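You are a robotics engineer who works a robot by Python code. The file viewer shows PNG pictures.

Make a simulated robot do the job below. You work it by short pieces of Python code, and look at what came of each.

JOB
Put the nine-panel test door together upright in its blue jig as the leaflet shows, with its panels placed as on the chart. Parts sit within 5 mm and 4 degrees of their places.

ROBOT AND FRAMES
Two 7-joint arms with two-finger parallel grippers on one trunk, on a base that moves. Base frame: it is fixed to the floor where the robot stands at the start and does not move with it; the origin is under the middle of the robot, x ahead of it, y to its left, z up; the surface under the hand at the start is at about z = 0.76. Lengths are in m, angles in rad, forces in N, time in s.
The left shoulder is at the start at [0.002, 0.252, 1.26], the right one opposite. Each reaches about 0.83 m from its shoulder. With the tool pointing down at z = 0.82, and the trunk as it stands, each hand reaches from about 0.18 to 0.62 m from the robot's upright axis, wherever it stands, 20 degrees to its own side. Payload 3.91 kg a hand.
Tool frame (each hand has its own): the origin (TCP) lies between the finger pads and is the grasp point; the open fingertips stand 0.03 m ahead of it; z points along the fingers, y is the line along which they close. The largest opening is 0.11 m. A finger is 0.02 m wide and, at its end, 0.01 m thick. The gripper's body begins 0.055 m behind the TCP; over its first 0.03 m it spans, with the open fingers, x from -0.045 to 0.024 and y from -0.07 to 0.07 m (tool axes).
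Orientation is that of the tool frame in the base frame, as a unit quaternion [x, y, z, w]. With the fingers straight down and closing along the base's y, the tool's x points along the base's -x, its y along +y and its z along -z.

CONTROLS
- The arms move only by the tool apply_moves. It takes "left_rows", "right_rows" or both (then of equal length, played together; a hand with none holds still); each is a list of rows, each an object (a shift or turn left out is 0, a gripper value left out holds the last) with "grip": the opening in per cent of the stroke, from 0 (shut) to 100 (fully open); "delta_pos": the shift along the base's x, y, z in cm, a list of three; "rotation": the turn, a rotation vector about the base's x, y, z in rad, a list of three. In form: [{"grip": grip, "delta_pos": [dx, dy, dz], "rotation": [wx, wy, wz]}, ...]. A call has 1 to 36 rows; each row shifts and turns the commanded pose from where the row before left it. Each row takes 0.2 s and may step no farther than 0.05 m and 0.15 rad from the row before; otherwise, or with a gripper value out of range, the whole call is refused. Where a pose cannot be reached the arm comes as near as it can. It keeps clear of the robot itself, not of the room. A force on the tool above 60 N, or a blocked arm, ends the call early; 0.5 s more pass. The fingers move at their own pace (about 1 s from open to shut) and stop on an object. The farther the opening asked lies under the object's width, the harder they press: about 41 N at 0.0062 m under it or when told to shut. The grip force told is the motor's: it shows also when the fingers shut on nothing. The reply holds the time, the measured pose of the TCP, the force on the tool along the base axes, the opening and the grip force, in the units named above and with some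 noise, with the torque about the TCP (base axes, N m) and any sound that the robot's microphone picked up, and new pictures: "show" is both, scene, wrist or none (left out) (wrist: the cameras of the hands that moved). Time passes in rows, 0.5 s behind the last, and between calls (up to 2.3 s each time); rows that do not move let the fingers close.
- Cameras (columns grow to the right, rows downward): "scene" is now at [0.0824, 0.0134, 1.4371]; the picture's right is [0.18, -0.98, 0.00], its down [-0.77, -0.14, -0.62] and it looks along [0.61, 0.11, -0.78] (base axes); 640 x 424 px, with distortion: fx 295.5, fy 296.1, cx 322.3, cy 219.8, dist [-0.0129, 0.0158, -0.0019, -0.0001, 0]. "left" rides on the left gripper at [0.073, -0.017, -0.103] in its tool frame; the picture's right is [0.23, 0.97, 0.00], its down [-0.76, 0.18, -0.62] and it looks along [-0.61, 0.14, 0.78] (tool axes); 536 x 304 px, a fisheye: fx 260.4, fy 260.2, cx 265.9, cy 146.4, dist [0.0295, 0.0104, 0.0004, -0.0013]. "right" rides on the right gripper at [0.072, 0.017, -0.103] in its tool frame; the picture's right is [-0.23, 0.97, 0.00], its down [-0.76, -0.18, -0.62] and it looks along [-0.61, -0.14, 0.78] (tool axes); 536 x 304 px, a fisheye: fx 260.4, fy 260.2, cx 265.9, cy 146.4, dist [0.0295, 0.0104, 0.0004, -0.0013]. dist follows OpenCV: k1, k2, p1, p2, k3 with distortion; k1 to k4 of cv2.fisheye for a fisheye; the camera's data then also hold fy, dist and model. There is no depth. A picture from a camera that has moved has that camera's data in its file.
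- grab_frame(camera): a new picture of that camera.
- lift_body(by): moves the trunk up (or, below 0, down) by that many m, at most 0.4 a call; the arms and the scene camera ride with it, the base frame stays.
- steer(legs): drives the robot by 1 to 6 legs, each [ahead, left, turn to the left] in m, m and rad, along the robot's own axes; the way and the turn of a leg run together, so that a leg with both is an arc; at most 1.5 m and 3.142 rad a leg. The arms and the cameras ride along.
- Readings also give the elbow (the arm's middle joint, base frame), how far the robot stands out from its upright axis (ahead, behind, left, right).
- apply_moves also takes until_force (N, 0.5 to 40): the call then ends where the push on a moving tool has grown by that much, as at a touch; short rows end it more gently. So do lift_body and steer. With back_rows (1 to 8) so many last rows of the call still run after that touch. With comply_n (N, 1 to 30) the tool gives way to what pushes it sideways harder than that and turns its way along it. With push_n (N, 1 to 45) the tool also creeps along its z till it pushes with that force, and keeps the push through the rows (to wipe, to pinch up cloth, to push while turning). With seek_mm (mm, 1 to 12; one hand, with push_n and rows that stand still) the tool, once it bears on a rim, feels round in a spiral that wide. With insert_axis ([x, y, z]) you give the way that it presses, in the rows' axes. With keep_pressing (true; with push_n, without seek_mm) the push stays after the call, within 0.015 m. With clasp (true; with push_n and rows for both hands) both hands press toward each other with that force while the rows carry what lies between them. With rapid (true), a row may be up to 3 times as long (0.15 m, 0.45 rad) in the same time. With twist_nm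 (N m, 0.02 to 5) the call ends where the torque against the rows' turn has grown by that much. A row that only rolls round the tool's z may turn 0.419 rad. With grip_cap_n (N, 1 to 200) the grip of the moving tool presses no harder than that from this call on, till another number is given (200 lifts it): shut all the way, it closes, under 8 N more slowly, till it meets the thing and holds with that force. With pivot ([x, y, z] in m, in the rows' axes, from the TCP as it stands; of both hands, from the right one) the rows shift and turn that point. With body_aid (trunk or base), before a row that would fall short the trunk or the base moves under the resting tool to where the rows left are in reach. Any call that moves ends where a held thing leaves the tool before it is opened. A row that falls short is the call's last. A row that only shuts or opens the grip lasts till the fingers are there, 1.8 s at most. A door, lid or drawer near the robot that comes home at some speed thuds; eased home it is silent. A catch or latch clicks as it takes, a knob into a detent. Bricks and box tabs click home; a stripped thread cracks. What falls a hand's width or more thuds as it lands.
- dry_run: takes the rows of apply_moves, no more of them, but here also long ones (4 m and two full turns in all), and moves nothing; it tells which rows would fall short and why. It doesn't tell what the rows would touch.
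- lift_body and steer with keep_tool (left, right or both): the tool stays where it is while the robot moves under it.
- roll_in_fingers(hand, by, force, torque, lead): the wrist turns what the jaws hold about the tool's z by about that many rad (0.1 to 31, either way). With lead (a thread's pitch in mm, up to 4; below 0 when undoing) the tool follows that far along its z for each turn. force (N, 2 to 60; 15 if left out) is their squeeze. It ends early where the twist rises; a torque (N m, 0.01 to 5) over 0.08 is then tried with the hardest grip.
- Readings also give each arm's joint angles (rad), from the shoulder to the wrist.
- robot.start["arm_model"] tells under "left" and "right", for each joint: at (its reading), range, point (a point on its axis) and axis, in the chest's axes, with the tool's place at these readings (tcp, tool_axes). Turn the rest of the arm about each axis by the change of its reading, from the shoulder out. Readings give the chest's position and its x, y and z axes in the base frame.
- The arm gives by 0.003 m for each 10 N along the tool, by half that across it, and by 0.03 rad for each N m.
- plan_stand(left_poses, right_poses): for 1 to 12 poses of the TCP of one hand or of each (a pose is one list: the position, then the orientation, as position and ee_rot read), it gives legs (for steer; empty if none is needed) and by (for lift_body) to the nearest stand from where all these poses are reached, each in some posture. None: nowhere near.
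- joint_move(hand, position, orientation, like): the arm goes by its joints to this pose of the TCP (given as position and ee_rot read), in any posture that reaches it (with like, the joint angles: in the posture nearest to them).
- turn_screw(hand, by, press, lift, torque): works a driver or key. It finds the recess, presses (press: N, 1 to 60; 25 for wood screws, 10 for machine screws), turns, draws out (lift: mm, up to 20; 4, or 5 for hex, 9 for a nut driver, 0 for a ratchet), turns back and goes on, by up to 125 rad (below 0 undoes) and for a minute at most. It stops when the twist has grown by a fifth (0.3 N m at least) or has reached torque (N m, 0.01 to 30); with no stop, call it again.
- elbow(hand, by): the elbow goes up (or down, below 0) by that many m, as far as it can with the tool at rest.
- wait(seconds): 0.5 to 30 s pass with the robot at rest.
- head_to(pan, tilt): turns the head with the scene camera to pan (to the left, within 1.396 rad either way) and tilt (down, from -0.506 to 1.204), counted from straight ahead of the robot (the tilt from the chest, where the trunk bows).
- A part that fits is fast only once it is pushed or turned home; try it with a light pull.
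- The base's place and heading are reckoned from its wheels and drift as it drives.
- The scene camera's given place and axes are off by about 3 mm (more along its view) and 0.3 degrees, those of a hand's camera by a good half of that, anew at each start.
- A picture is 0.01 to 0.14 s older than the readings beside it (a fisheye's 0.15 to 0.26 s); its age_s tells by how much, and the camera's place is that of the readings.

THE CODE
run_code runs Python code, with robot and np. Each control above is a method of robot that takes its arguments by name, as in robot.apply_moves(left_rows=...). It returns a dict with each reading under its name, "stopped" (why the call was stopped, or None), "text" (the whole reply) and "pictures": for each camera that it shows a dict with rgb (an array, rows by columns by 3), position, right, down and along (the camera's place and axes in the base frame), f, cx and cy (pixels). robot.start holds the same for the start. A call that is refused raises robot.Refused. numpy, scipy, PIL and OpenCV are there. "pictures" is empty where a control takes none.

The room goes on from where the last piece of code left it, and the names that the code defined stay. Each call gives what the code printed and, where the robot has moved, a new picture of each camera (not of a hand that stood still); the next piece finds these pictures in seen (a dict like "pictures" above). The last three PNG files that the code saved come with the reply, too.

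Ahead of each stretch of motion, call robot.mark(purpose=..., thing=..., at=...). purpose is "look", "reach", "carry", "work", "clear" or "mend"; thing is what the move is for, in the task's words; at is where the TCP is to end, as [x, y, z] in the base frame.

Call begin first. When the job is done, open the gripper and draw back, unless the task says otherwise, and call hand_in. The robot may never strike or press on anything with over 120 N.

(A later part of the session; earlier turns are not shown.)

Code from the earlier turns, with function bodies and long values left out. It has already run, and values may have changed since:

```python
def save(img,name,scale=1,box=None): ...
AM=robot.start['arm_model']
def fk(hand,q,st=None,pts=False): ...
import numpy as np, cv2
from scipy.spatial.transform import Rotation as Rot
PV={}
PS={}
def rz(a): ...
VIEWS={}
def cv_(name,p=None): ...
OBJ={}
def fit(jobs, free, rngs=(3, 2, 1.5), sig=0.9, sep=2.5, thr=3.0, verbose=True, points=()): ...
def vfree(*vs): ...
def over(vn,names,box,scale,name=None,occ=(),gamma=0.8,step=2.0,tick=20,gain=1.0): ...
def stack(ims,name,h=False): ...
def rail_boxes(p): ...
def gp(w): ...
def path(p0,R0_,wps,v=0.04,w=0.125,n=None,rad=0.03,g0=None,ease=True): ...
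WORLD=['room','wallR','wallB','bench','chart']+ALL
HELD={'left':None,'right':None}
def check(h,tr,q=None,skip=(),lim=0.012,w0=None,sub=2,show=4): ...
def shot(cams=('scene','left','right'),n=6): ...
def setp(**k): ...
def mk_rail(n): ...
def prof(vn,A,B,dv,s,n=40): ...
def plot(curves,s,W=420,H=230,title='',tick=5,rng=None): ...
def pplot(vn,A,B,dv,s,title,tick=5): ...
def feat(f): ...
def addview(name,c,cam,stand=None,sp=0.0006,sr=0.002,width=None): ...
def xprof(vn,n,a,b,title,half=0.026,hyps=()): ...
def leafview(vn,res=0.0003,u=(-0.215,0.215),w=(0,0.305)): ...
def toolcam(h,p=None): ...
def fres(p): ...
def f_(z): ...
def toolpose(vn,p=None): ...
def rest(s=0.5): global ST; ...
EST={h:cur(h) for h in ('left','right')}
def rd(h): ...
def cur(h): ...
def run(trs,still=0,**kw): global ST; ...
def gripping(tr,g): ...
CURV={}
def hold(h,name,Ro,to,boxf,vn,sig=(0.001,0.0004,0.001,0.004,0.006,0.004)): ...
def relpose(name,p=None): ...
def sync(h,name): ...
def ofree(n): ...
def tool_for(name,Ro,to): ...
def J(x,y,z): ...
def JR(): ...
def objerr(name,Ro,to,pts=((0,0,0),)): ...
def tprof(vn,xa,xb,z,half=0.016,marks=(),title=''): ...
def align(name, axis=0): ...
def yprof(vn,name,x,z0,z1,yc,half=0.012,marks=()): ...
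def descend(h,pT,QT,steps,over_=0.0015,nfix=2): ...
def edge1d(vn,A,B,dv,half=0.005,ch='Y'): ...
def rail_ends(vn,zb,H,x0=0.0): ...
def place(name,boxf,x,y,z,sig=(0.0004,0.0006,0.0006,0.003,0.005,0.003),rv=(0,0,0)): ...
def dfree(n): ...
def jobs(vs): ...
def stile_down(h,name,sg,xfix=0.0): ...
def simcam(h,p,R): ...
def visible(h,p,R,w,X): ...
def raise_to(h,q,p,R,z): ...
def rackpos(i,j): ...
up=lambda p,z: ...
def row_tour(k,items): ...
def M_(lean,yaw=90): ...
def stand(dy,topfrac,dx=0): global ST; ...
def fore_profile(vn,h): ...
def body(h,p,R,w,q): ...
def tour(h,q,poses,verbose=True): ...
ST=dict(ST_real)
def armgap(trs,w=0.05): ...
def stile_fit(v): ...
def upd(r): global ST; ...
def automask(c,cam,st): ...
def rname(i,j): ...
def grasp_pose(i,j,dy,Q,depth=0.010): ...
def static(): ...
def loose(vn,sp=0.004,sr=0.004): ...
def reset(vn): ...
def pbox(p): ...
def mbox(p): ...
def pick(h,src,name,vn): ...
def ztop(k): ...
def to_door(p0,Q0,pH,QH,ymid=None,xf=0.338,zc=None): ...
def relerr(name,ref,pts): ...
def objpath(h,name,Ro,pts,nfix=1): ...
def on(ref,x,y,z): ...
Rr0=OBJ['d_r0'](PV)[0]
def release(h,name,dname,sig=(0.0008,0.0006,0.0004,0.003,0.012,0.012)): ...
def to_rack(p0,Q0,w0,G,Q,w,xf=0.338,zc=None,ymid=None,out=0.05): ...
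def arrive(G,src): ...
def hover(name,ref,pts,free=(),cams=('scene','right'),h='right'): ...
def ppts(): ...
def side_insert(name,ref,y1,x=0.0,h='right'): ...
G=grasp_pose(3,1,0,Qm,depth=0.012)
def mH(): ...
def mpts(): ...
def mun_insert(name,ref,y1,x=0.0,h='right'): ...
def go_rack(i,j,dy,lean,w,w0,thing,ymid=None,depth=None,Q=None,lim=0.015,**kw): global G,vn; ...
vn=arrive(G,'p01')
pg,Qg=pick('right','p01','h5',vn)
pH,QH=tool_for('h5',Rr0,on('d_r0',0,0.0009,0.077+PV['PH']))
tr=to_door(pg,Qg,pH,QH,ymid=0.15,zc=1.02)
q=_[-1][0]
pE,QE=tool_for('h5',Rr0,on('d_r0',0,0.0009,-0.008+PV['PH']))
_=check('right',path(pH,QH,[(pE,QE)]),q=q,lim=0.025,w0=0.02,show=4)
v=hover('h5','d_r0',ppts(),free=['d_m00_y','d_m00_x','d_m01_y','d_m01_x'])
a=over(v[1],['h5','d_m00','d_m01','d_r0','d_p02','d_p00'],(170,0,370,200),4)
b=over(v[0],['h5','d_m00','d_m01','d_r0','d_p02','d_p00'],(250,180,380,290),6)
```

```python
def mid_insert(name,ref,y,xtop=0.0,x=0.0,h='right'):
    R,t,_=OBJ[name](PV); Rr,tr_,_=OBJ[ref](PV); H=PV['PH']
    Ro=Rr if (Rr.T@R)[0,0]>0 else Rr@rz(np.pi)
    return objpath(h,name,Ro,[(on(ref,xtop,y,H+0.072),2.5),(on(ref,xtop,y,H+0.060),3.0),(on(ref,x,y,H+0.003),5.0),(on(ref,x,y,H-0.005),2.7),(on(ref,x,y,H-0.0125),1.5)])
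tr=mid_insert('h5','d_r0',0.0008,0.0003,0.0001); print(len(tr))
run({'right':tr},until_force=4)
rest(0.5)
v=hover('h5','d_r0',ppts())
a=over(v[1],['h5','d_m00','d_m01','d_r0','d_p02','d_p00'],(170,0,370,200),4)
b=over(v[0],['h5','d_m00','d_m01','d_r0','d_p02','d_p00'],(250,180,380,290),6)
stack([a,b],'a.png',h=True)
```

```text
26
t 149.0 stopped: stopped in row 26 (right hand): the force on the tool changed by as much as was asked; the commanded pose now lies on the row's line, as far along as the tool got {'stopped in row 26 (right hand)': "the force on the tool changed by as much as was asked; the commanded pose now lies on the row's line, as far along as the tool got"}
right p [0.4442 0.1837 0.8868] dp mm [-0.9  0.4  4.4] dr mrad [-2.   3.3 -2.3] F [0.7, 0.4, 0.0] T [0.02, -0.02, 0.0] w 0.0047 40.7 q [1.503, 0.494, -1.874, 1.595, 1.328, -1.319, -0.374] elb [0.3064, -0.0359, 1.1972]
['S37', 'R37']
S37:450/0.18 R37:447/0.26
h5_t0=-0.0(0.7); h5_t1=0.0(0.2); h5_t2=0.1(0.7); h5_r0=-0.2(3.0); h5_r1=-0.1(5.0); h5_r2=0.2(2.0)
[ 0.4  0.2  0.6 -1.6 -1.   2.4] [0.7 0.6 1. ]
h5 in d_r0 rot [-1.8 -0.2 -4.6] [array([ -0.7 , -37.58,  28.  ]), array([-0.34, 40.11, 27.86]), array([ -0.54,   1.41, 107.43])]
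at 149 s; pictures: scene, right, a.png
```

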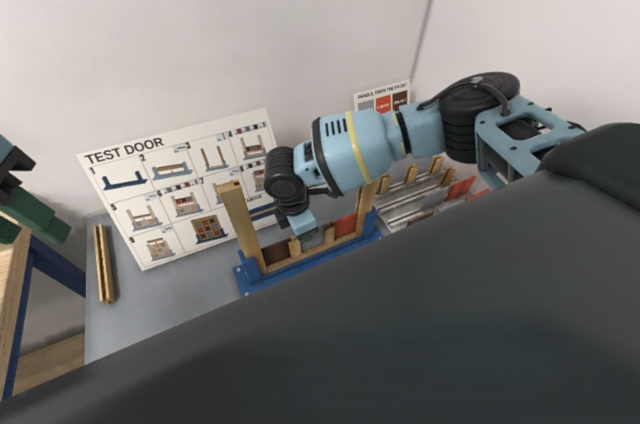

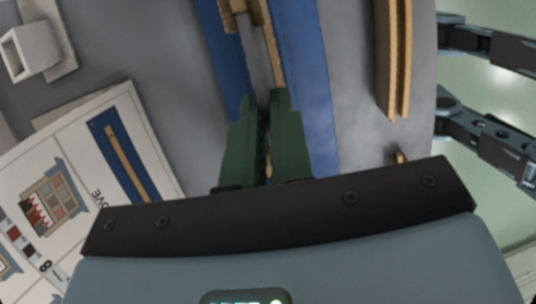

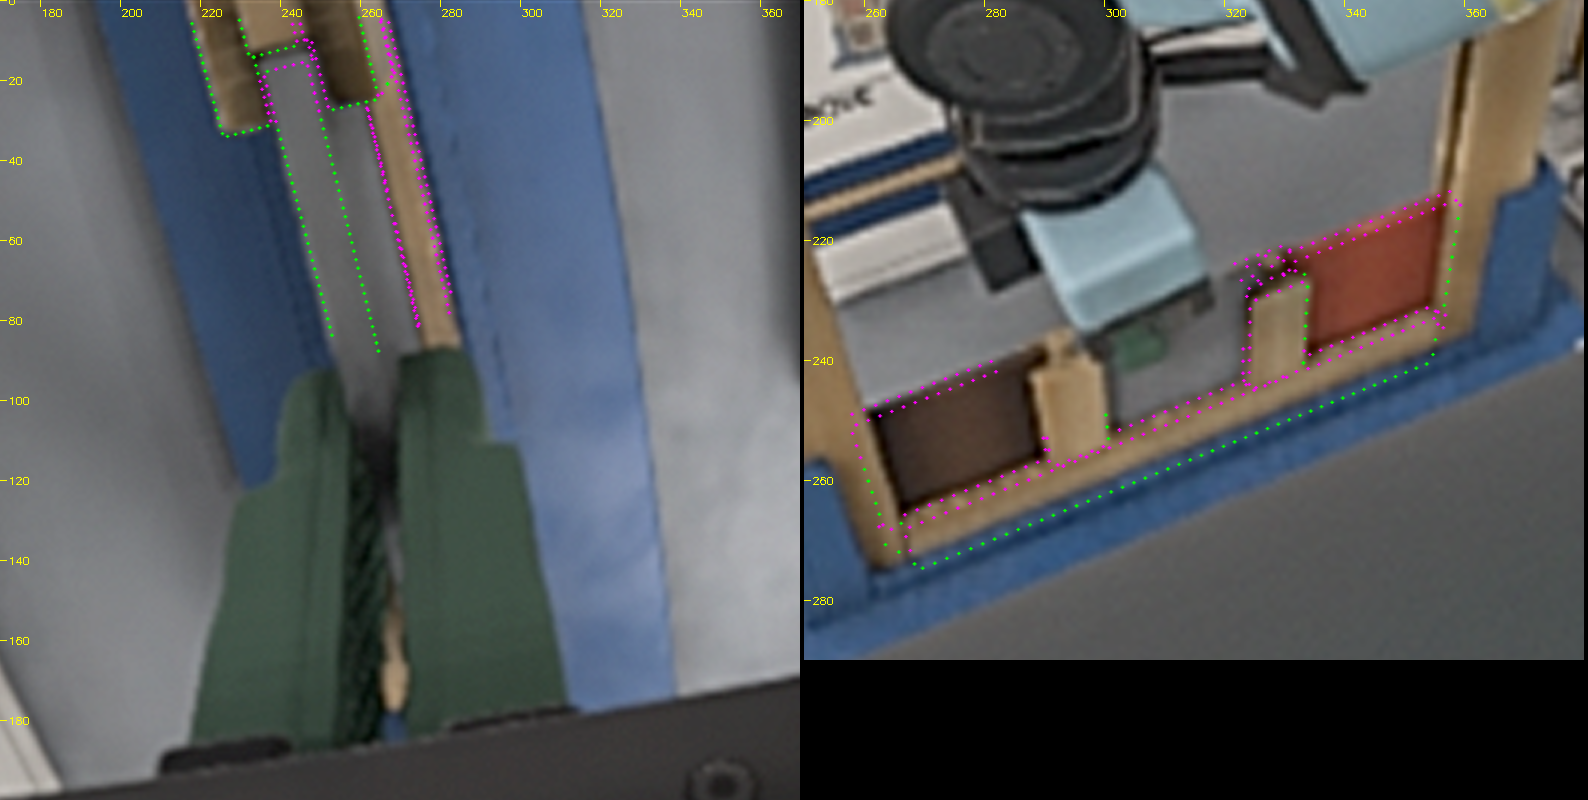

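```python
vl=shot(('left',))[0]
fit([(vl,static(),('leaf',))],vfree(vl),rngs=(5,3),sep=4,verbose=False)
print({k:(round(PV[k]*1000,2),PS[k]) for k in PV if k[:2] in('rD','rC','rB') and '_' in k})
c=cv_(vl); save(VIEWS[vl]['rgb'],'l.png',2)
print(np.round([PV[a]*1000 for a in vfree(vl)],1))
over(vl,['rD','rC','jig','d_sL','d_r0','rB'],(0,0,536,304),3,'a.png')
```

```text
['L38']
{'rD_x': (np.float64(316.66), 0.005), 'rD_y': (np.float64(425.73), 0.005), 'rD_h': (np.float64(76.88), 0.03), 'rC_x': (np.float64(329.25), 0.005), 'rC_y': (np.float64(117.26), 0.005), 'rC_h': (np.float64(-82.62), 0.03), 'rB_x': (np.float64(656.09), 0.008), 'rB_y': (np.float64(657.27), 0.008), 'rB_h': (np.float64(-1518.65), 0.03), 'rB_dH': (-11.5, 0.003), 'rB_dz': (0, 0.004), 'rC_dH': (0, 1e-05), 'rC_dz': (0, 0.004), 'rD_dH': (-11.5, 0.003), 'rD_dz': (0, 0.004)}
[ 0.3  0.4  0.1 -1.8  0.4 -0.6]
at 149 s; pictures: l.png, a.png
```

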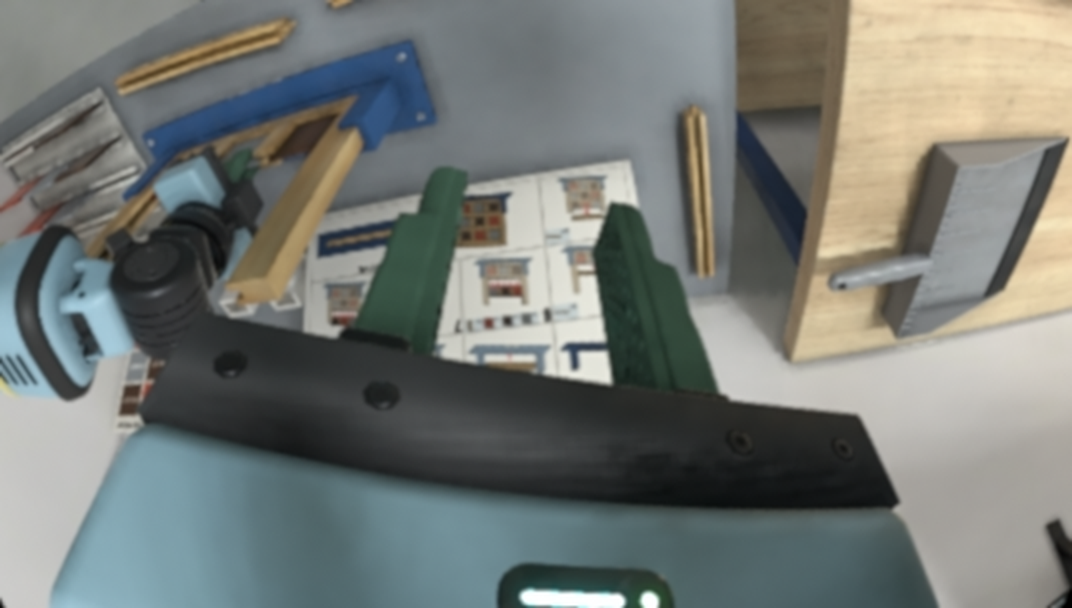

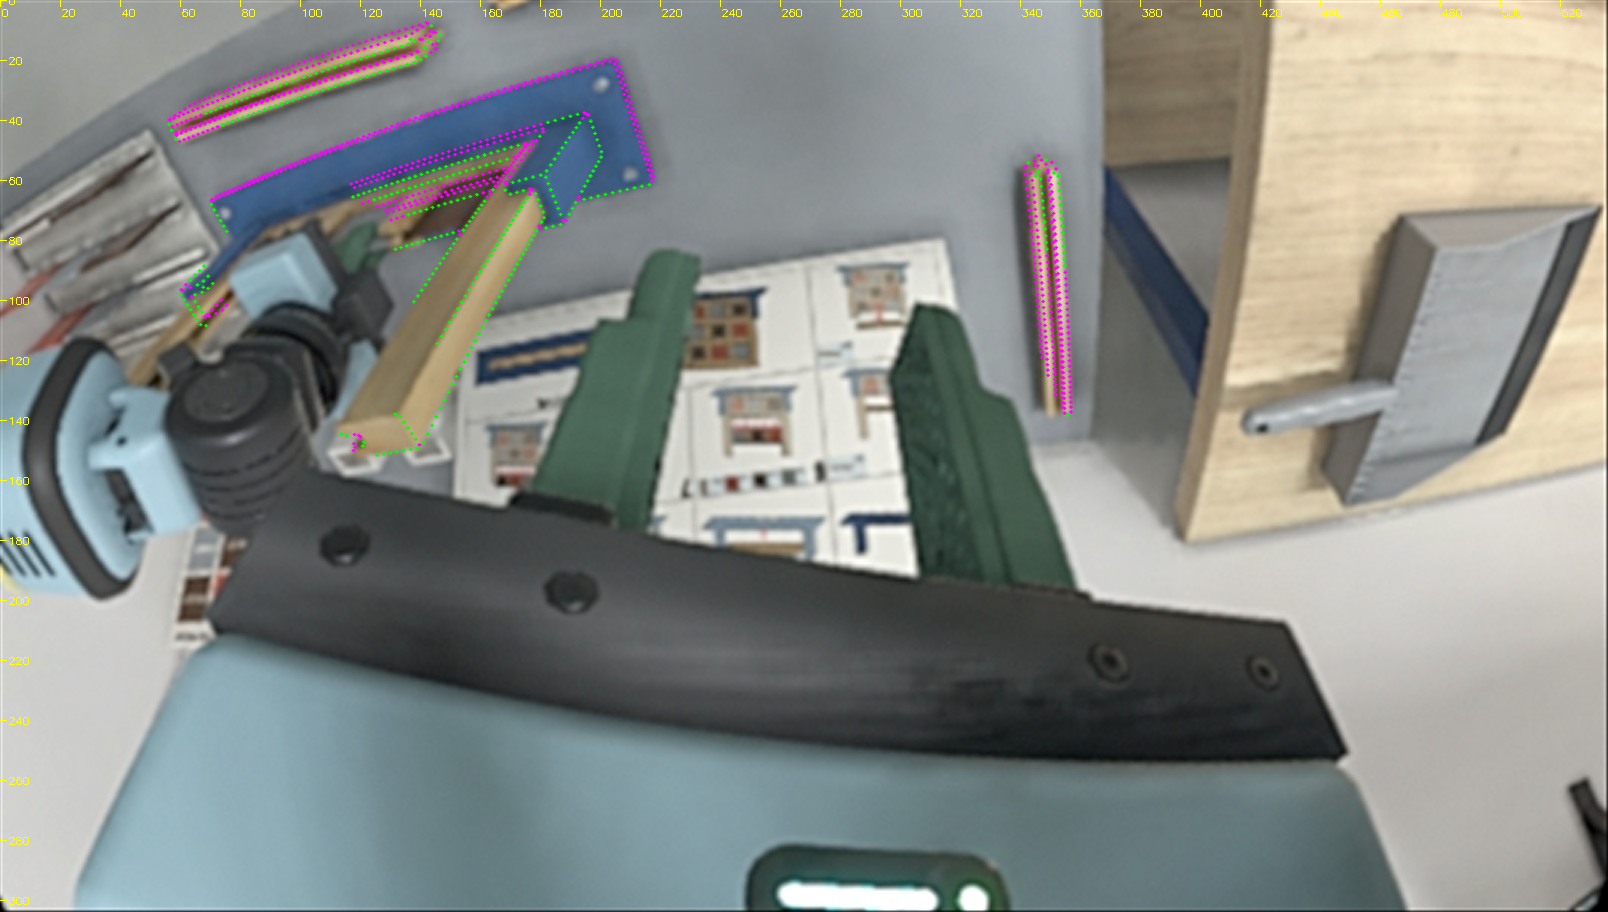

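```python
for k in ('rD_x','rD_y'): PS[k]=0.003
PS['rD_h']=0.01
fit([('R36',['rD','rC'],()),('R37',['rD','rC'],()),('L38',['rD','rC'],())],['rD_x','rD_y','rD_h','rC_x','rC_y','rC_h'],rngs=(3,2,1.5))
a=over('R36',['rD','rC'],(330,0,430,180),4); b=over('R37',['rD','rC'],(340,0,440,180),4); c=over('L38',['rD','rC'],(110,0,210,50),6)
stack([a,b,c],'a.png',h=True)
print(OBJ['rD'](PV)[1],PV['rD_h'])
```

```text
R36:145/0.14 R37:203/0.17 L38:46/0.39
rD_x=316.6(0.9); rD_y=425.7(0.7); rD_h=77.6(8.5); rC_x=329.0(0.2); rC_y=115.9(0.4); rC_h=-85.6(2.0)
[0.3166 0.4257 0.7607] 0.07757327232362851
at 149 s; pictures: a.png
```

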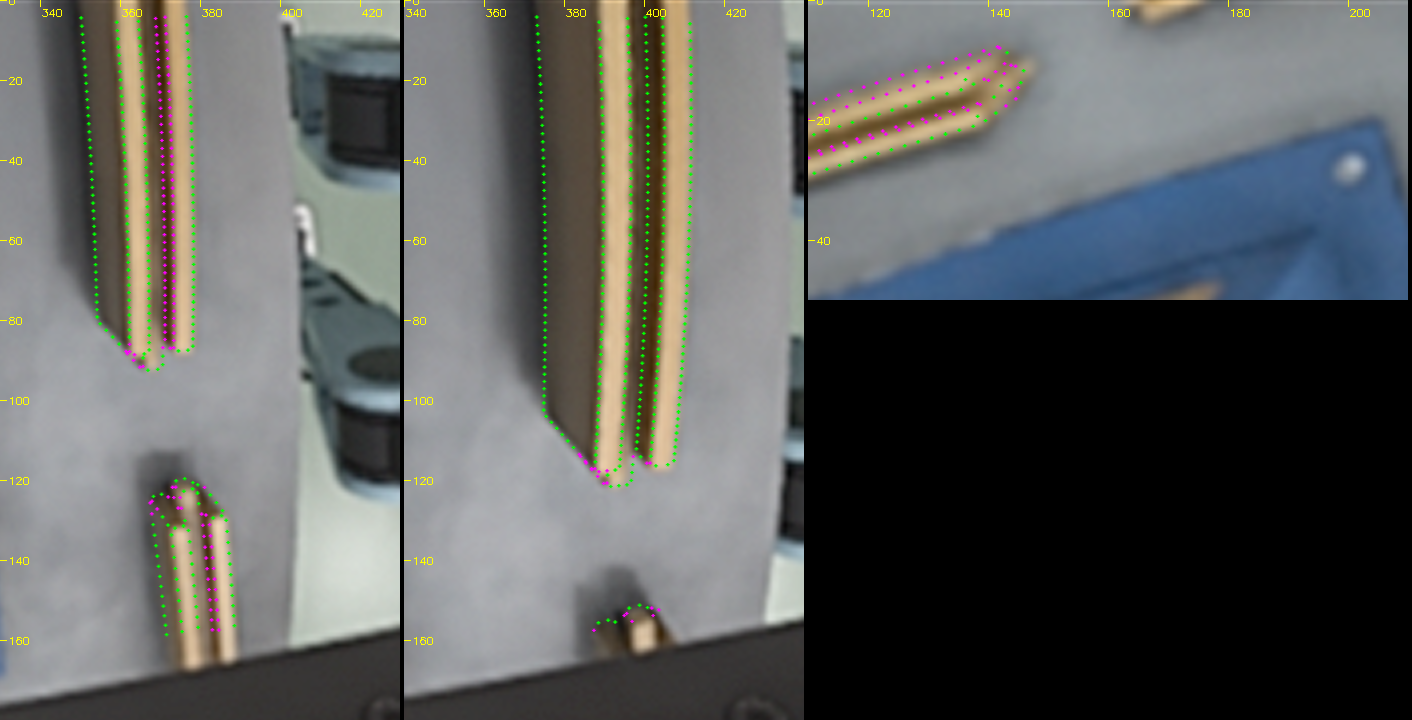

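```python
print(np.round(AM['right']['range'],2))
for n in ('d_sR','d_sL'): print(n,{k:round(PV[n+'_'+k]*1000,2) for k in 'xyzabh'})
print({k:round(PV[k]*1000,2) for k in ['jin','jtip','jg','jw','jout','jlip']})
print({k:round(PV['d_r0_'+k]*1000,2) for k in 'xyzabh'})
HN=PV['rH']+PV['rD_dH']
HELD_=dict(HELD)
HELD['right']=None
Rd,td,_=OBJ['rD'](PV)
for lean in (-8,0,8,15):
    Qg=M_(lean,90+np.degrees(PV['rD_h']-PV['jh'])); G=td+[0,0,HN-0.006]-0.02*Qg.apply([0,0,1]); QH=M_(lean)
    pH=J(0,0,0.316+0.005+HN-0.006)-0.02*QH.apply([0,0,1]); pE=J(0,0,0.101+HN-0.006)-0.02*QH.apply([0,0,1])
    p0,Q0=cur('right')
    print('lean',lean)
    q=tour('right',np.array(ST['right_joint angles']),[(p0,Q0),(p0+[0,0,0.06],Q0,''),(np.array([0.32,0.25,0.95]),Qg,'mid'),(G+[0,0,0.07],Qg,'over'),(G,Qg,'grasp'),(G+[0,0,0.07],Qg,''),(np.array([0.34,0.2,1.13]),QH,'up'),(pH,QH,'top')])
    print(np.round(q,2),np.round(fk('right',q,pts=True)[2][3],3))
    q=tour('right',q,[(pH,QH),(pE,QH,'end')]); print(np.round(q,2),np.round(fk('right',q,pts=True)[2][3],3))
HELD.update(HELD_)
```

```text
[[-1.15  2.97]
 [-0.4   2.57]
 [-2.57  2.57]
 [ 0.03  2.51]
 [-2.86  2.86]
 [-2.01  2.01]
 [-3.    3.  ]]
d_sR {'x': np.float64(-0.45), 'y': np.float64(-140.2), 'z': np.float64(-0.0), 'a': np.float64(-0.28), 'b': np.float64(0.1), 'h': np.float64(1.67)}
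d_sL {'x': np.float64(0.33), 'y': np.float64(140.17), 'z': np.float64(0.15), 'a': np.float64(1.31), 'b': np.float64(2.7), 'h': np.float64(7.0)}
{'jin': np.float64(158.96), 'jtip': np.float64(140.55), 'jg': np.float64(10.62), 'jw': np.float64(17.71), 'jout': np.float64(169.46), 'jlip': np.float64(13.35)}
{'x': np.float64(0.2), 'y': np.float64(-0.04), 'z': np.float64(0.58), 'a': np.float64(0.0), 'b': np.float64(0.0), 'h': np.float64(-0.29)}
lean -8
mid:87wsL J3-1.8 J4 2.1 | over:51fsL J3-1.8 J4 1.6 | grasp:55fsL J3-1.9 J4 1.5 | up:180wsL J3-1.5 J4 2.2 | top:155wsR J3-1.5 J4 1.8
[ 1.77  0.77 -1.51  1.8   1.72 -1.55 -0.51] [ 0.267 -0.115  1.284]
end:-9fsR J3-1.7 J4 1.7
[ 1.42  0.71 -1.7   1.69  1.4  -1.18 -0.56] [ 0.268 -0.102  1.186]
lean 0
mid:83wsL J3-1.8 J4 2.1 | over:54fsL J3-1.8 J4 1.6 | grasp:60fsL J3-1.9 J4 1.4 | up:174wsL J3-1.5 J4 2.2 | top:165fsR J3-1.5 J4 1.8
[ 1.8   0.69 -1.55  1.79  1.67 -1.65 -0.46] [ 0.281 -0.096  1.292]
end:6fsR J3-1.7 J4 1.7
[ 1.45  0.64 -1.74  1.67  1.34 -1.29 -0.48] [ 0.282 -0.082  1.19 ]
lean 8
mid:80wsL J3-1.9 J4 2.1 | over:60fsL J3-1.9 J4 1.5 | grasp:68fsL J3-2.0 J4 1.3 | up:166wsL J3-1.6 J4 2.1 | top:155wsL J3-1.6 J4 1.8
[ 1.82  0.62 -1.58  1.76  1.63 -1.74 -0.42] [ 0.293 -0.075  1.299]
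end:21fsR J3-1.8 J4 1.6
[ 1.48  0.56 -1.78  1.64  1.3  -1.4  -0.41] [ 0.296 -0.059  1.193]
lean 15
mid:80wsL J3-1.9 J4 2.0 | over:69fsL J3-1.9 J4 1.4 | grasp:80fsL J3-2.0 J4 1.2 | up:159wsL J3-1.6 J4 2.1 | top:144wsL J3-1.6 J4 1.7
[ 1.84  0.55 -1.62  1.73  1.6  -1.82 -0.39] [ 0.303 -0.055  1.304]
end:18wsL J3-1.8 J4 1.6
[ 1.5   0.49 -1.82  1.61  1.28 -1.49 -0.37] [ 0.307 -0.037  1.195]
at 149 s; pictures: none, as the robot has not moved
```

```python
release('right','h5','d_p01')
def rail_grasp(n,lean,yaw0=90,tip=0.016,dy=0.0):
    Rd,td,bs=OBJ[n](PV); Q=M_(lean,yaw0+np.degrees(PV[n+'_h']-PV['jh']))
    return td+Rd@[0,dy,bs[0][1][2]-tip]-0.03*Q.apply([0,0,1])+0.0,Q
G,Qg=rail_grasp('rD',8,dy=-0.001); print(G)
p0,Q0=cur('right')
wps=[(p0+[0,0,0.05]-0.012*Q0.apply([0,0,1]),Q0,gp(0.02)),(np.array([0.325,0.215,0.955]),Qg,gp(0.03)),(G+[0,-0.005,0.085],Qg,gp(0.04)),(G,Qg,gp(0.04))]
tr=[(p0,Q0,gp(0.02))]+path(p0,Q0,wps,g0=gp(0.02),rad=[0.025,0.05,0.04],v=0.036)
_=check('right',tr,lim=0.03,w0=0.02,show=3); armgap({'right':tr})
```

```text
d_p01 [ -0.3   1.4 108. ]
[0.3164 0.4289 0.7986]
2 tcp [0.445 0.185 0.926] q [ 1.57  0.51 -1.85  1.65  1.38 -1.38 -0.36] elb [ 0.307 -0.045  1.216] err 0.0000
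5 tcp [0.367 0.205 0.953] q [ 1.61  0.56 -1.85  1.97  1.35 -1.44 -0.16] elb [ 0.303 -0.058  1.228] err 0.0000
8 tcp [0.323 0.272 0.936] q [ 1.55  0.37 -1.86  1.98  1.31 -1.46  0.03] elb [0.323 0.001 1.207] err 0.0000
11 tcp [0.319 0.37  0.902] q [ 1.46  0.07 -1.85  1.7   1.3  -1.45  0.06] elb [0.329 0.1   1.176] err 0.0000
14 tcp [0.316 0.427 0.837] q [ 1.32 -0.13 -1.91  1.39  1.25 -1.37 -0.01] elb [0.307 0.165 1.135] err 0.0000
16 tcp [0.316 0.429 0.799] q [ 1.25 -0.16 -1.95  1.28  1.21 -1.31 -0.05] elb [0.294 0.175 1.115] err 0.0000
right 17 rows; near: {'fore-d_sR': '27@0', 'wrist-d_sL': '25@1', 'finger-d_p00': '23@0', 'finger-d_m00': '6@0', 'finger-d_p01': '7@0', 'body-d_sL': '23@5', 'finger-rD': '10@15', 'finger-room': '7@16'} maxerr 0.0000
arm gap 63 mm ('finger', 'wrist', 12)
at 149 s; pictures: none, as the robot has not moved
```

```python
robot.mark(purpose='reach',thing='narrow rail',at=[float(a) for a in G])
run({'right':tr},still=4)
v=shot(('scene','right','left'))
vn=v[1]
for k in (v[0],v[2]): fit([(k,static(),('leaf',))],vfree(k),rngs=(4,3),sep=4,verbose=False)
print(np.round((toolpose(vn)[0]-G)*1000,1))
over(vn,['rD','jig','rB','d_sL'],(0,0,536,304),3,'a.png')
over(v[0],['rD','jig','rB','d_sL','d_sR','d_p00','d_p01','d_p02'],(60,100,420,400),4,'b.png')
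```

```text
t 154.0 stopped: None {'left_mean force': [-0.01, 0.06, 0.09], 'right_mean force': [0.05, -0.27, 0.0]}
right p [0.316  0.4274 0.7971] dp mm [-0.4 -1.5 -1.5] dr mrad [ 4.  -8.4  2.4] F [-0.4, 0.4, 0.4] T [0.02, 0.0, 0.0] w 0.0396 0.0 q [1.248, -0.152, -1.946, 1.292, 1.192, -1.319, -0.04] elb [0.298, 0.1725, 1.1098]
['S39', 'R39', 'L39']
[-0.2 -2.7  1.1]
at 154 s; pictures: scene, right, a.png, b.png
```

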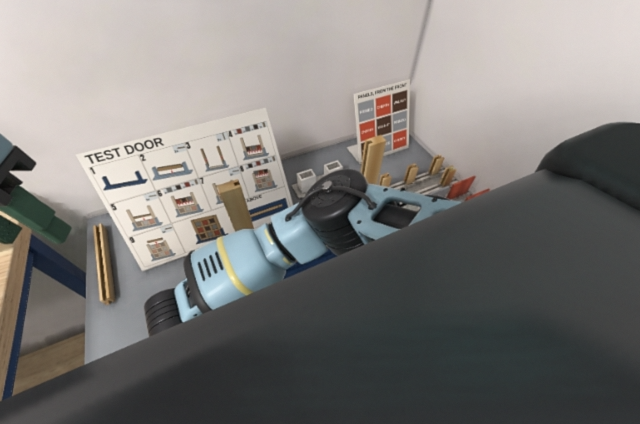

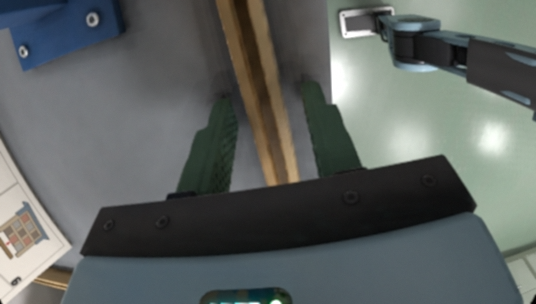

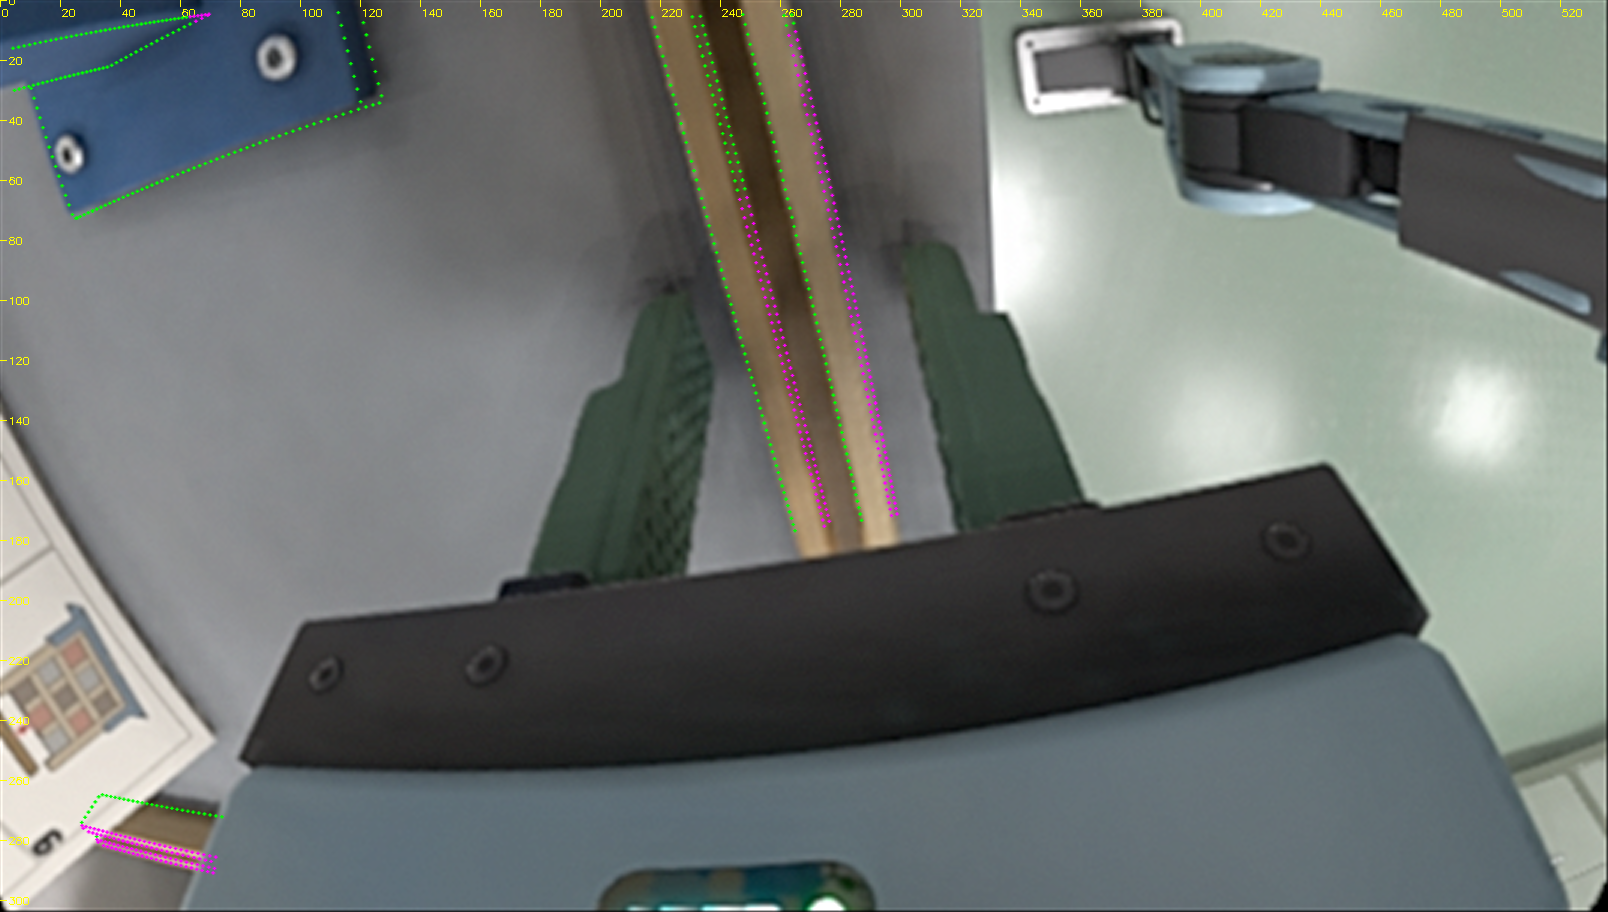

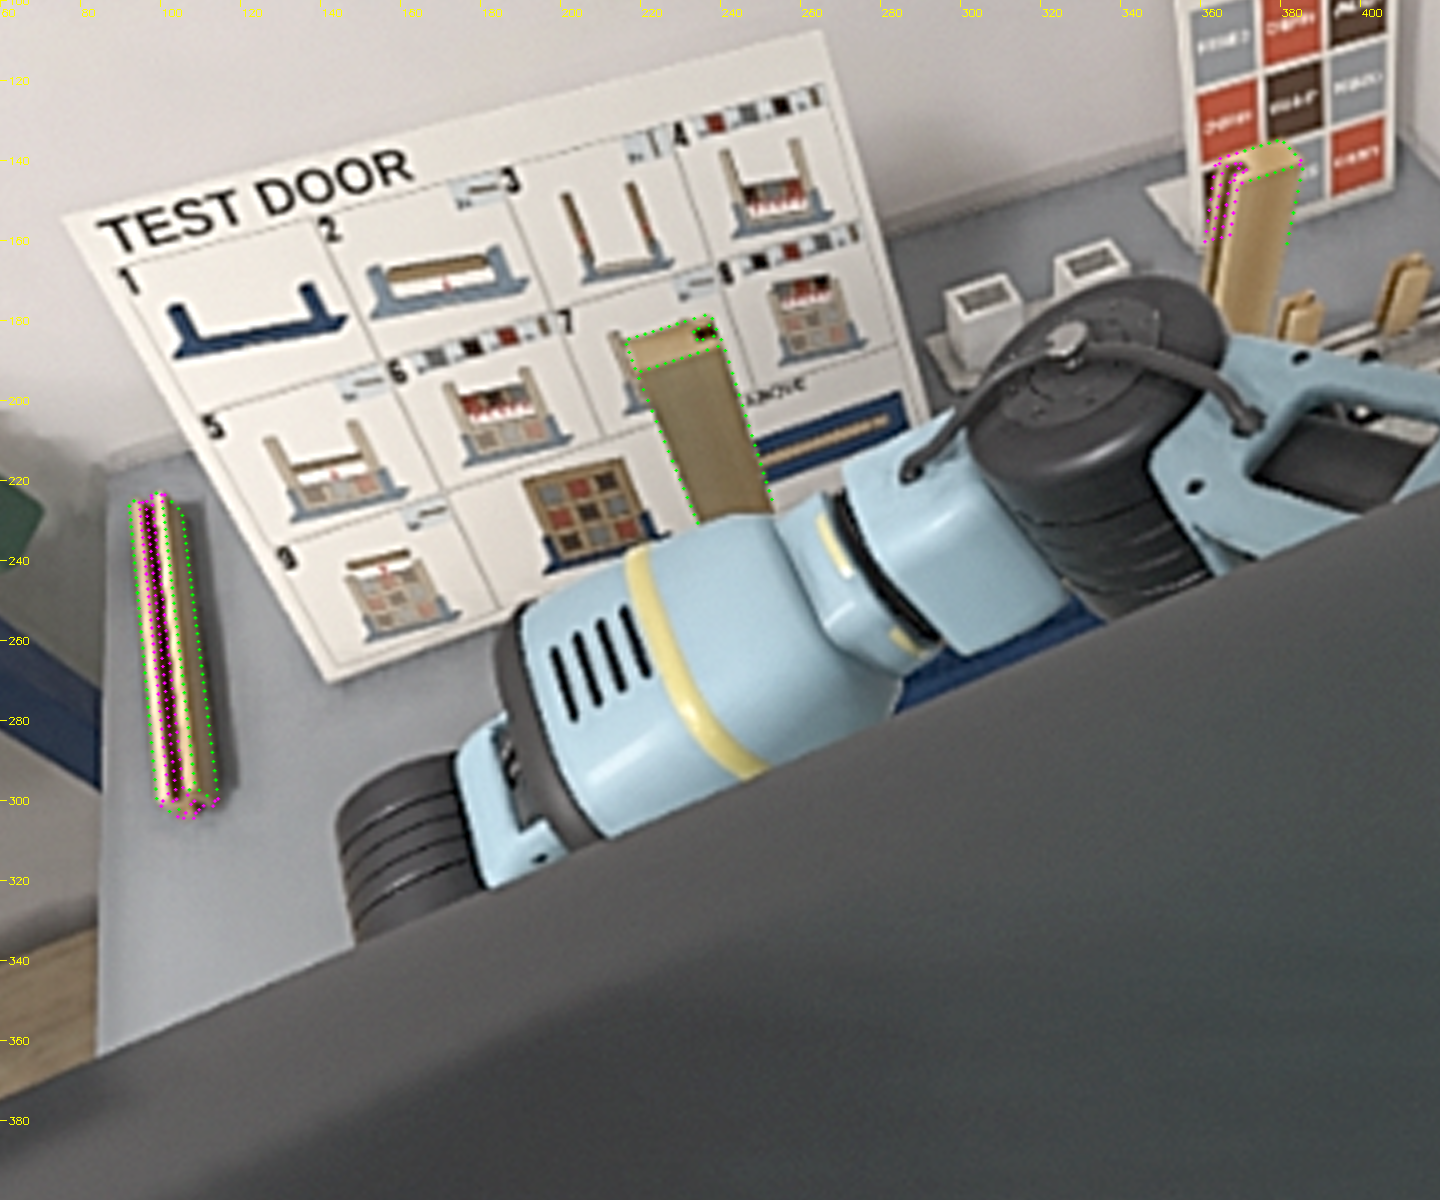

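```python
PV['rD_dH']=PV['rB_dH']=0.025-PV['rH']
PS['rD_x']=0.001;PS['rD_y']=0.0007
fit([(vn,['rD','jig','d_sL'],())],vfree(vn)+['rD_x','rD_h'],rngs=(3,2,1.5))
print(np.round([PV[a]*1000 for a in vfree(vn)],1),np.round((toolpose(vn)[0]-G)*1000,1))
def nbox(p): return rail_boxes({**p,'rH':0.025})
def pick_rail(h,src,name,vn,boxf):
    p,R=toolpose(vn); EST[h]=(p,R); Ro,to,bs=OBJ[src](PV); top=Ro@[0,0,bs[0][1][2]]+to
    e=R.inv().apply(top-0.008*Ro[:,2]-p); d=R.apply([0,e[1],0])
    print('top in tool mm',np.round(R.inv().apply(top-p)*1000,1),'axis',np.round(R.inv().apply(Ro[:,1]),4))
    hold(h,name,Ro,to,boxf,vn,sig=(0.001,0.0003,0.0007,0.003,0.005,0.003)); align(name,0); sync(h,name); WORLD.remove(src)
    return p+d,R
pg,Qg=pick_rail('right','rD','hD',vn,nbox)
TILT=Rot.from_rotvec(JR()[:,0]*-0.018).as_matrix()   # left (+y) end low
RH=TILT@JR(); print('left end dz',(RH@[0,0.122,0])[2])
pH,QH=tool_for('hD',RH,J(0,-0.0015,0.316+0.007)); print(pH)
def rail_carry(p0,Q0): return path(p0,Q0,[(p0+[0,-0.003,0.06],Q0),(np.array([0.335,0.26,1.06]),QH),(np.array([0.37,pH[1]+0.005,pH[2]+0.035]),QH),(pH+[0,0,0.03],QH),(pH,QH)],rad=[0.03,0.06,0.035,0.025],v=0.036)
tr=rail_carry(pg,Qg)
_=check('right',tr,lim=0.035,w0=0.02,show=3); armgap({'right':tr})
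```

```text
R39:217/0.24
rD_x=316.6(0.3); rD_h=83.4(2.4)
[ 0.1  0.7  1.1 -1.5  1.8  0. ] [-0.3 -1.3  0.6]
top in tool mm [ 0.1 -0.3 13.6] axis [-0.9908  0.0003 -0.1356]
left end dz -0.002195881417921046
[0.4448 0.1654 1.1305]
2 tcp [0.317 0.415 0.869] q [ 1.38 -0.07 -1.87  1.51  1.26 -1.43  0.03] elb [0.317 0.146 1.151] err 0.0000
5 tcp [0.325 0.349 0.951] q [ 1.53  0.15 -1.78  1.81  1.37 -1.53  0.09] elb [0.335 0.074 1.2  ] err 0.0000
8 tcp [0.333 0.283 1.032] q [ 1.67  0.36 -1.67  2.01  1.52 -1.63  0.08] elb [0.329 0.004 1.25 ] err 0.0000
11 tcp [0.352 0.217 1.111] q [ 1.8   0.56 -1.57  2.06  1.67 -1.73 -0.06] elb [ 0.303 -0.059  1.293] err 0.0000
14 tcp [0.401 0.168 1.163] q [ 1.88  0.66 -1.52  1.91  1.72 -1.82 -0.3 ] elb [ 0.284 -0.086  1.314] err 0.0000
17 tcp [0.445 0.165 1.131] q [ 1.82  0.62 -1.57  1.76  1.63 -1.77 -0.41] elb [ 0.294 -0.074  1.297] err 0.0000
right 18 rows; near: {'finger-room': '13@0', 'held-room': '6@0', 'held-d_sL': '5@17', 'held-d_sR': '9@17'} maxerr 0.0000
arm gap 54 mm ('finger', 'wrist', 4)
at 154 s; pictures: none, as the robot has not moved
```

```python
r=run({'right':[(pg,Qg,gp(0.03)),(pg,Qg,0)]})
assert 0.017<ST['right_gripper_width']<0.022
robot.mark(purpose='carry',thing='narrow rail',at=[float(a) for a in tool_for('hD',JR(),J(0,0,0.1007))[0]])
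run({'right':rail_carry(*cur('right'))},still=4)
v=shot(('scene','right','left')); vS,vR,vL=v; CURV['right']=vR
for k in v: fit([(k,static(),('leaf','hD'))],vfree(k),rngs=(4,3),sep=3,verbose=False)
save(VIEWS[vR]['rgb'],'r.png',2)
a=over(vS,['hD','d_sL','d_sR'],(205,120,395,215),8)
b=over(vL,['hD','d_sL','d_sR'],(30,100,220,195),8)
stack([a,b],'a.png')
```

```text
t 155.0 stopped: None {}
right p [0.3164 0.4277 0.797 ] dp mm [ 0.1  0.1 -2.2] dr mrad [ 0.  -3.6 -3.2] F [-0.7, -0.8, 0.2] T [0.06, -0.02, -0.02] w 0.0191 41.3 q [1.248, -0.154, -1.946, 1.29, 1.194, -1.321, -0.042] elb [0.298, 0.1725, 1.1098]
t 159.5 stopped: None {'left_mean force': [0.15, 0.36, 0.18], 'right_mean force': [0.22, 0.12, -0.84]}
right p [0.4457 0.166  1.1292] dp mm [ 0.9  0.6 -1.3] dr mrad [ 1.1  2.2 -0.4] F [0.1, 0.1, -0.6] T [0.01, -0.01, -0.02] w 0.0191 41.6 q [1.866, 0.613, -1.635, 1.756, 1.66, -1.723, -0.422] elb [0.2933, -0.0733, 1.3094]
['S40', 'R40', 'L40']
at 160 s; pictures: scene, right, r.png, a.png
```

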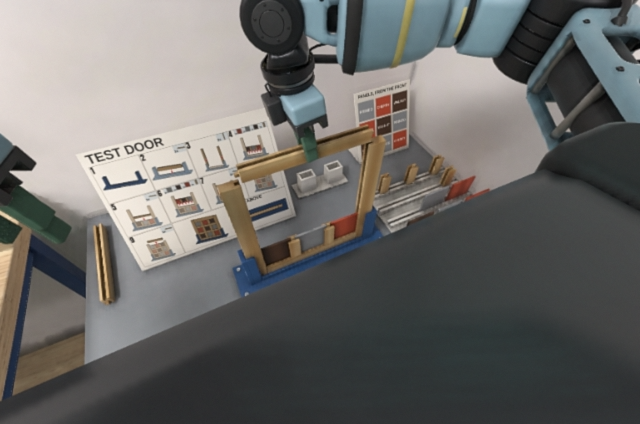

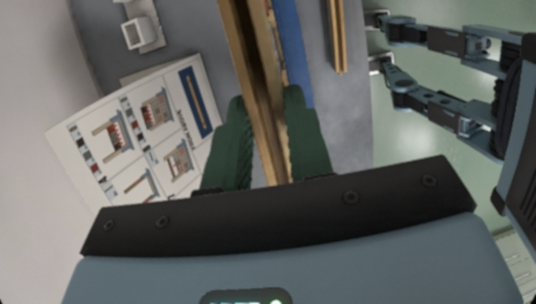

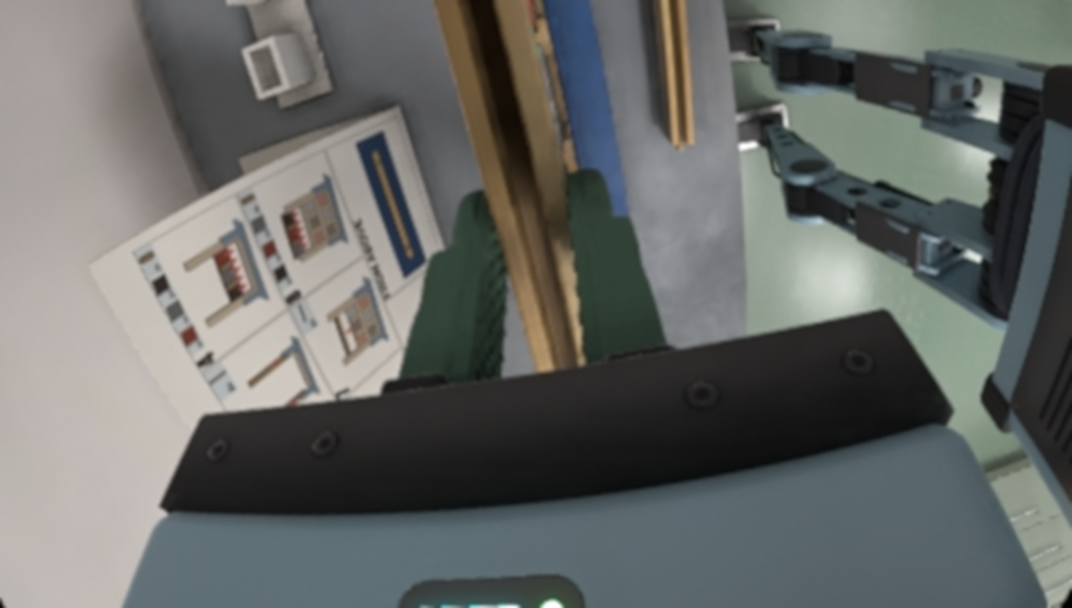

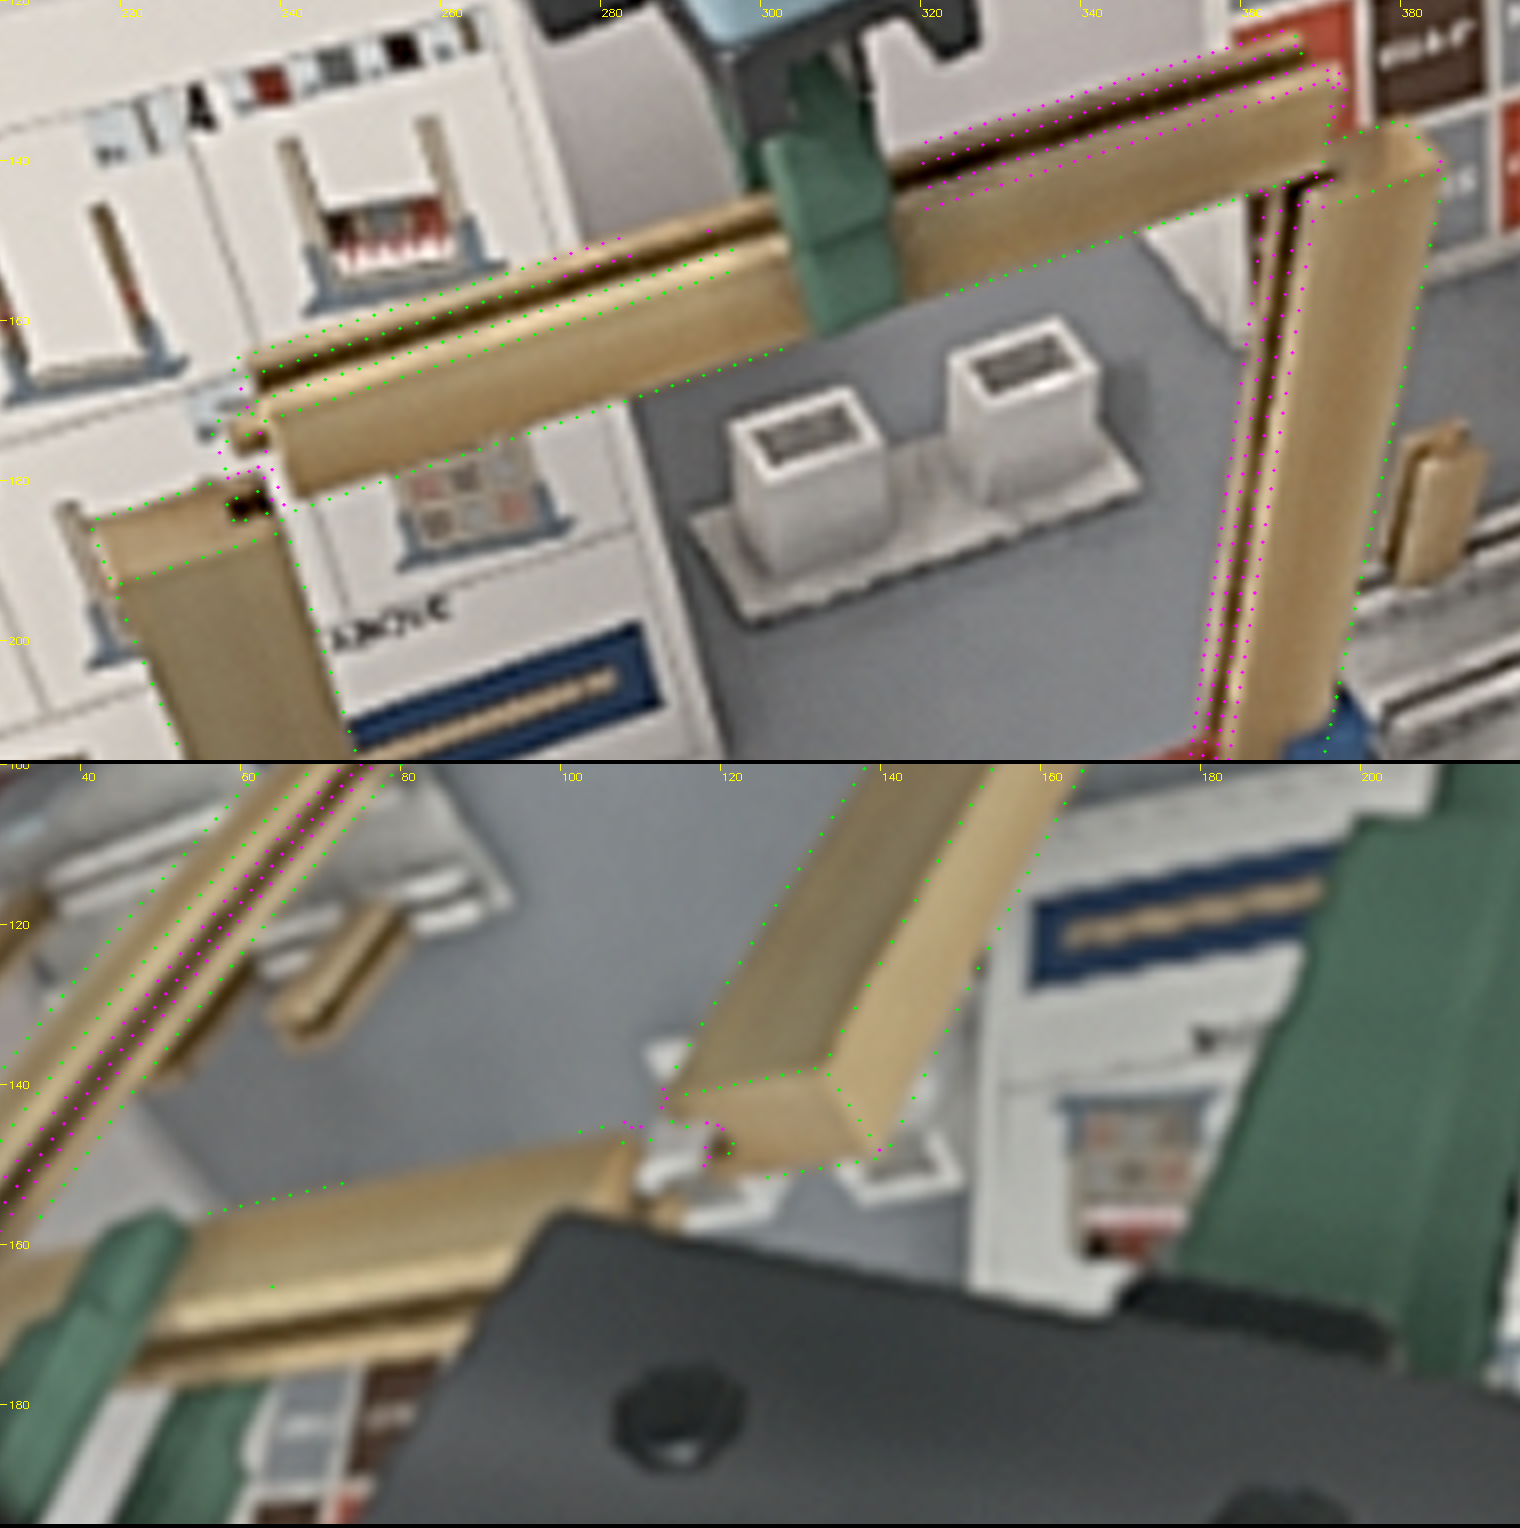

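```python
PS['hD_t0']=0.003
sf=['d_sL_a','d_sL_b','d_sR_a','d_sR_b']
fit([(k,static()+['hD'],('leaf',)) for k in v],vfree(*v)+ofree('hD')+sf,rngs=(3,2,1.5),sep=2.0)
def rail_rel(name,H=0.025):
    R,t,_=OBJ[name](PV); L=PV['rL']
    for s,sg in (('d_sL',1),('d_sR',-1)):
        Rs,ts,_=OBJ[s](PV); sg2=sg*np.sign(R[1,1])
        e=R@[0,sg2*L,0]+t; f=R@[0,sg2*L,H]+t
        a=Rs.T@(e-ts); b=Rs.T@(f-ts)
        d=JR().T@(e-ts); 
        n=Rs[:,1]*np.sign(Rs[1,1]); 
        gap=lambda P:-sg*((P-ts)@n)-PV['sW']
        print(s,'bottom corner: x %.2f gap %.2f z over top %.2f | top corner gap %.2f'%(((e-ts)@Rs[:,0])*np.sign(Rs[0,0])*1000,gap(e)*1000,(a[2]-PV['sL'])*1000,gap(f)*1000))
    objerr(name,JR() if R[1,1]>0 else JR()@rz(np.pi),J(0,0,0))
rail_rel('hD')
print(np.round([PV[a]*1000 for a in vfree(vR)],1),np.round((toolpose(vR)[0]-rd('right')[0])*1000,1))
a=stack([over(vS,['hD','d_sL','d_sR'],(210,155,260,200),14),over(vS,['hD','d_sL','d_sR'],(345,115,395,160),14)],'t.png',h=True)
b=over(vL,['hD','d_sL','d_sR'],(80,125,180,170),14)
stack([a,b],'a.png')
```

```text
S40:713/0.22 R40:333/0.29 L40:494/0.22
hD_t0=0.8(1.3); hD_t1=-0.1(0.1); hD_t2=-0.0(0.5); hD_r0=-0.2(2.9); hD_r1=-3.0(2.9); hD_r2=0.2(1.4); d_sL_a=-0.6(1.2); d_sL_b=1.3(1.1); d_sR_a=-0.6(1.7); d_sR_b=1.5(1.4)
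d_sL bottom corner: x -0.06 gap 2.46 z over top 6.13 | top corner gap 2.11
d_sR bottom corner: x 1.04 gap -2.08 z over top 9.88 | top corner gap -1.73
hD rot err mrad [-14.6   2.3   0.9] pos err mm [array([  0.94,  -2.09, 324.08])]
[-0.3  0.8 -0.1 -3.4  0.  -0.1] [ 0.1 -0.5  2.3]
at 160 s; pictures: t.png, a.png
```

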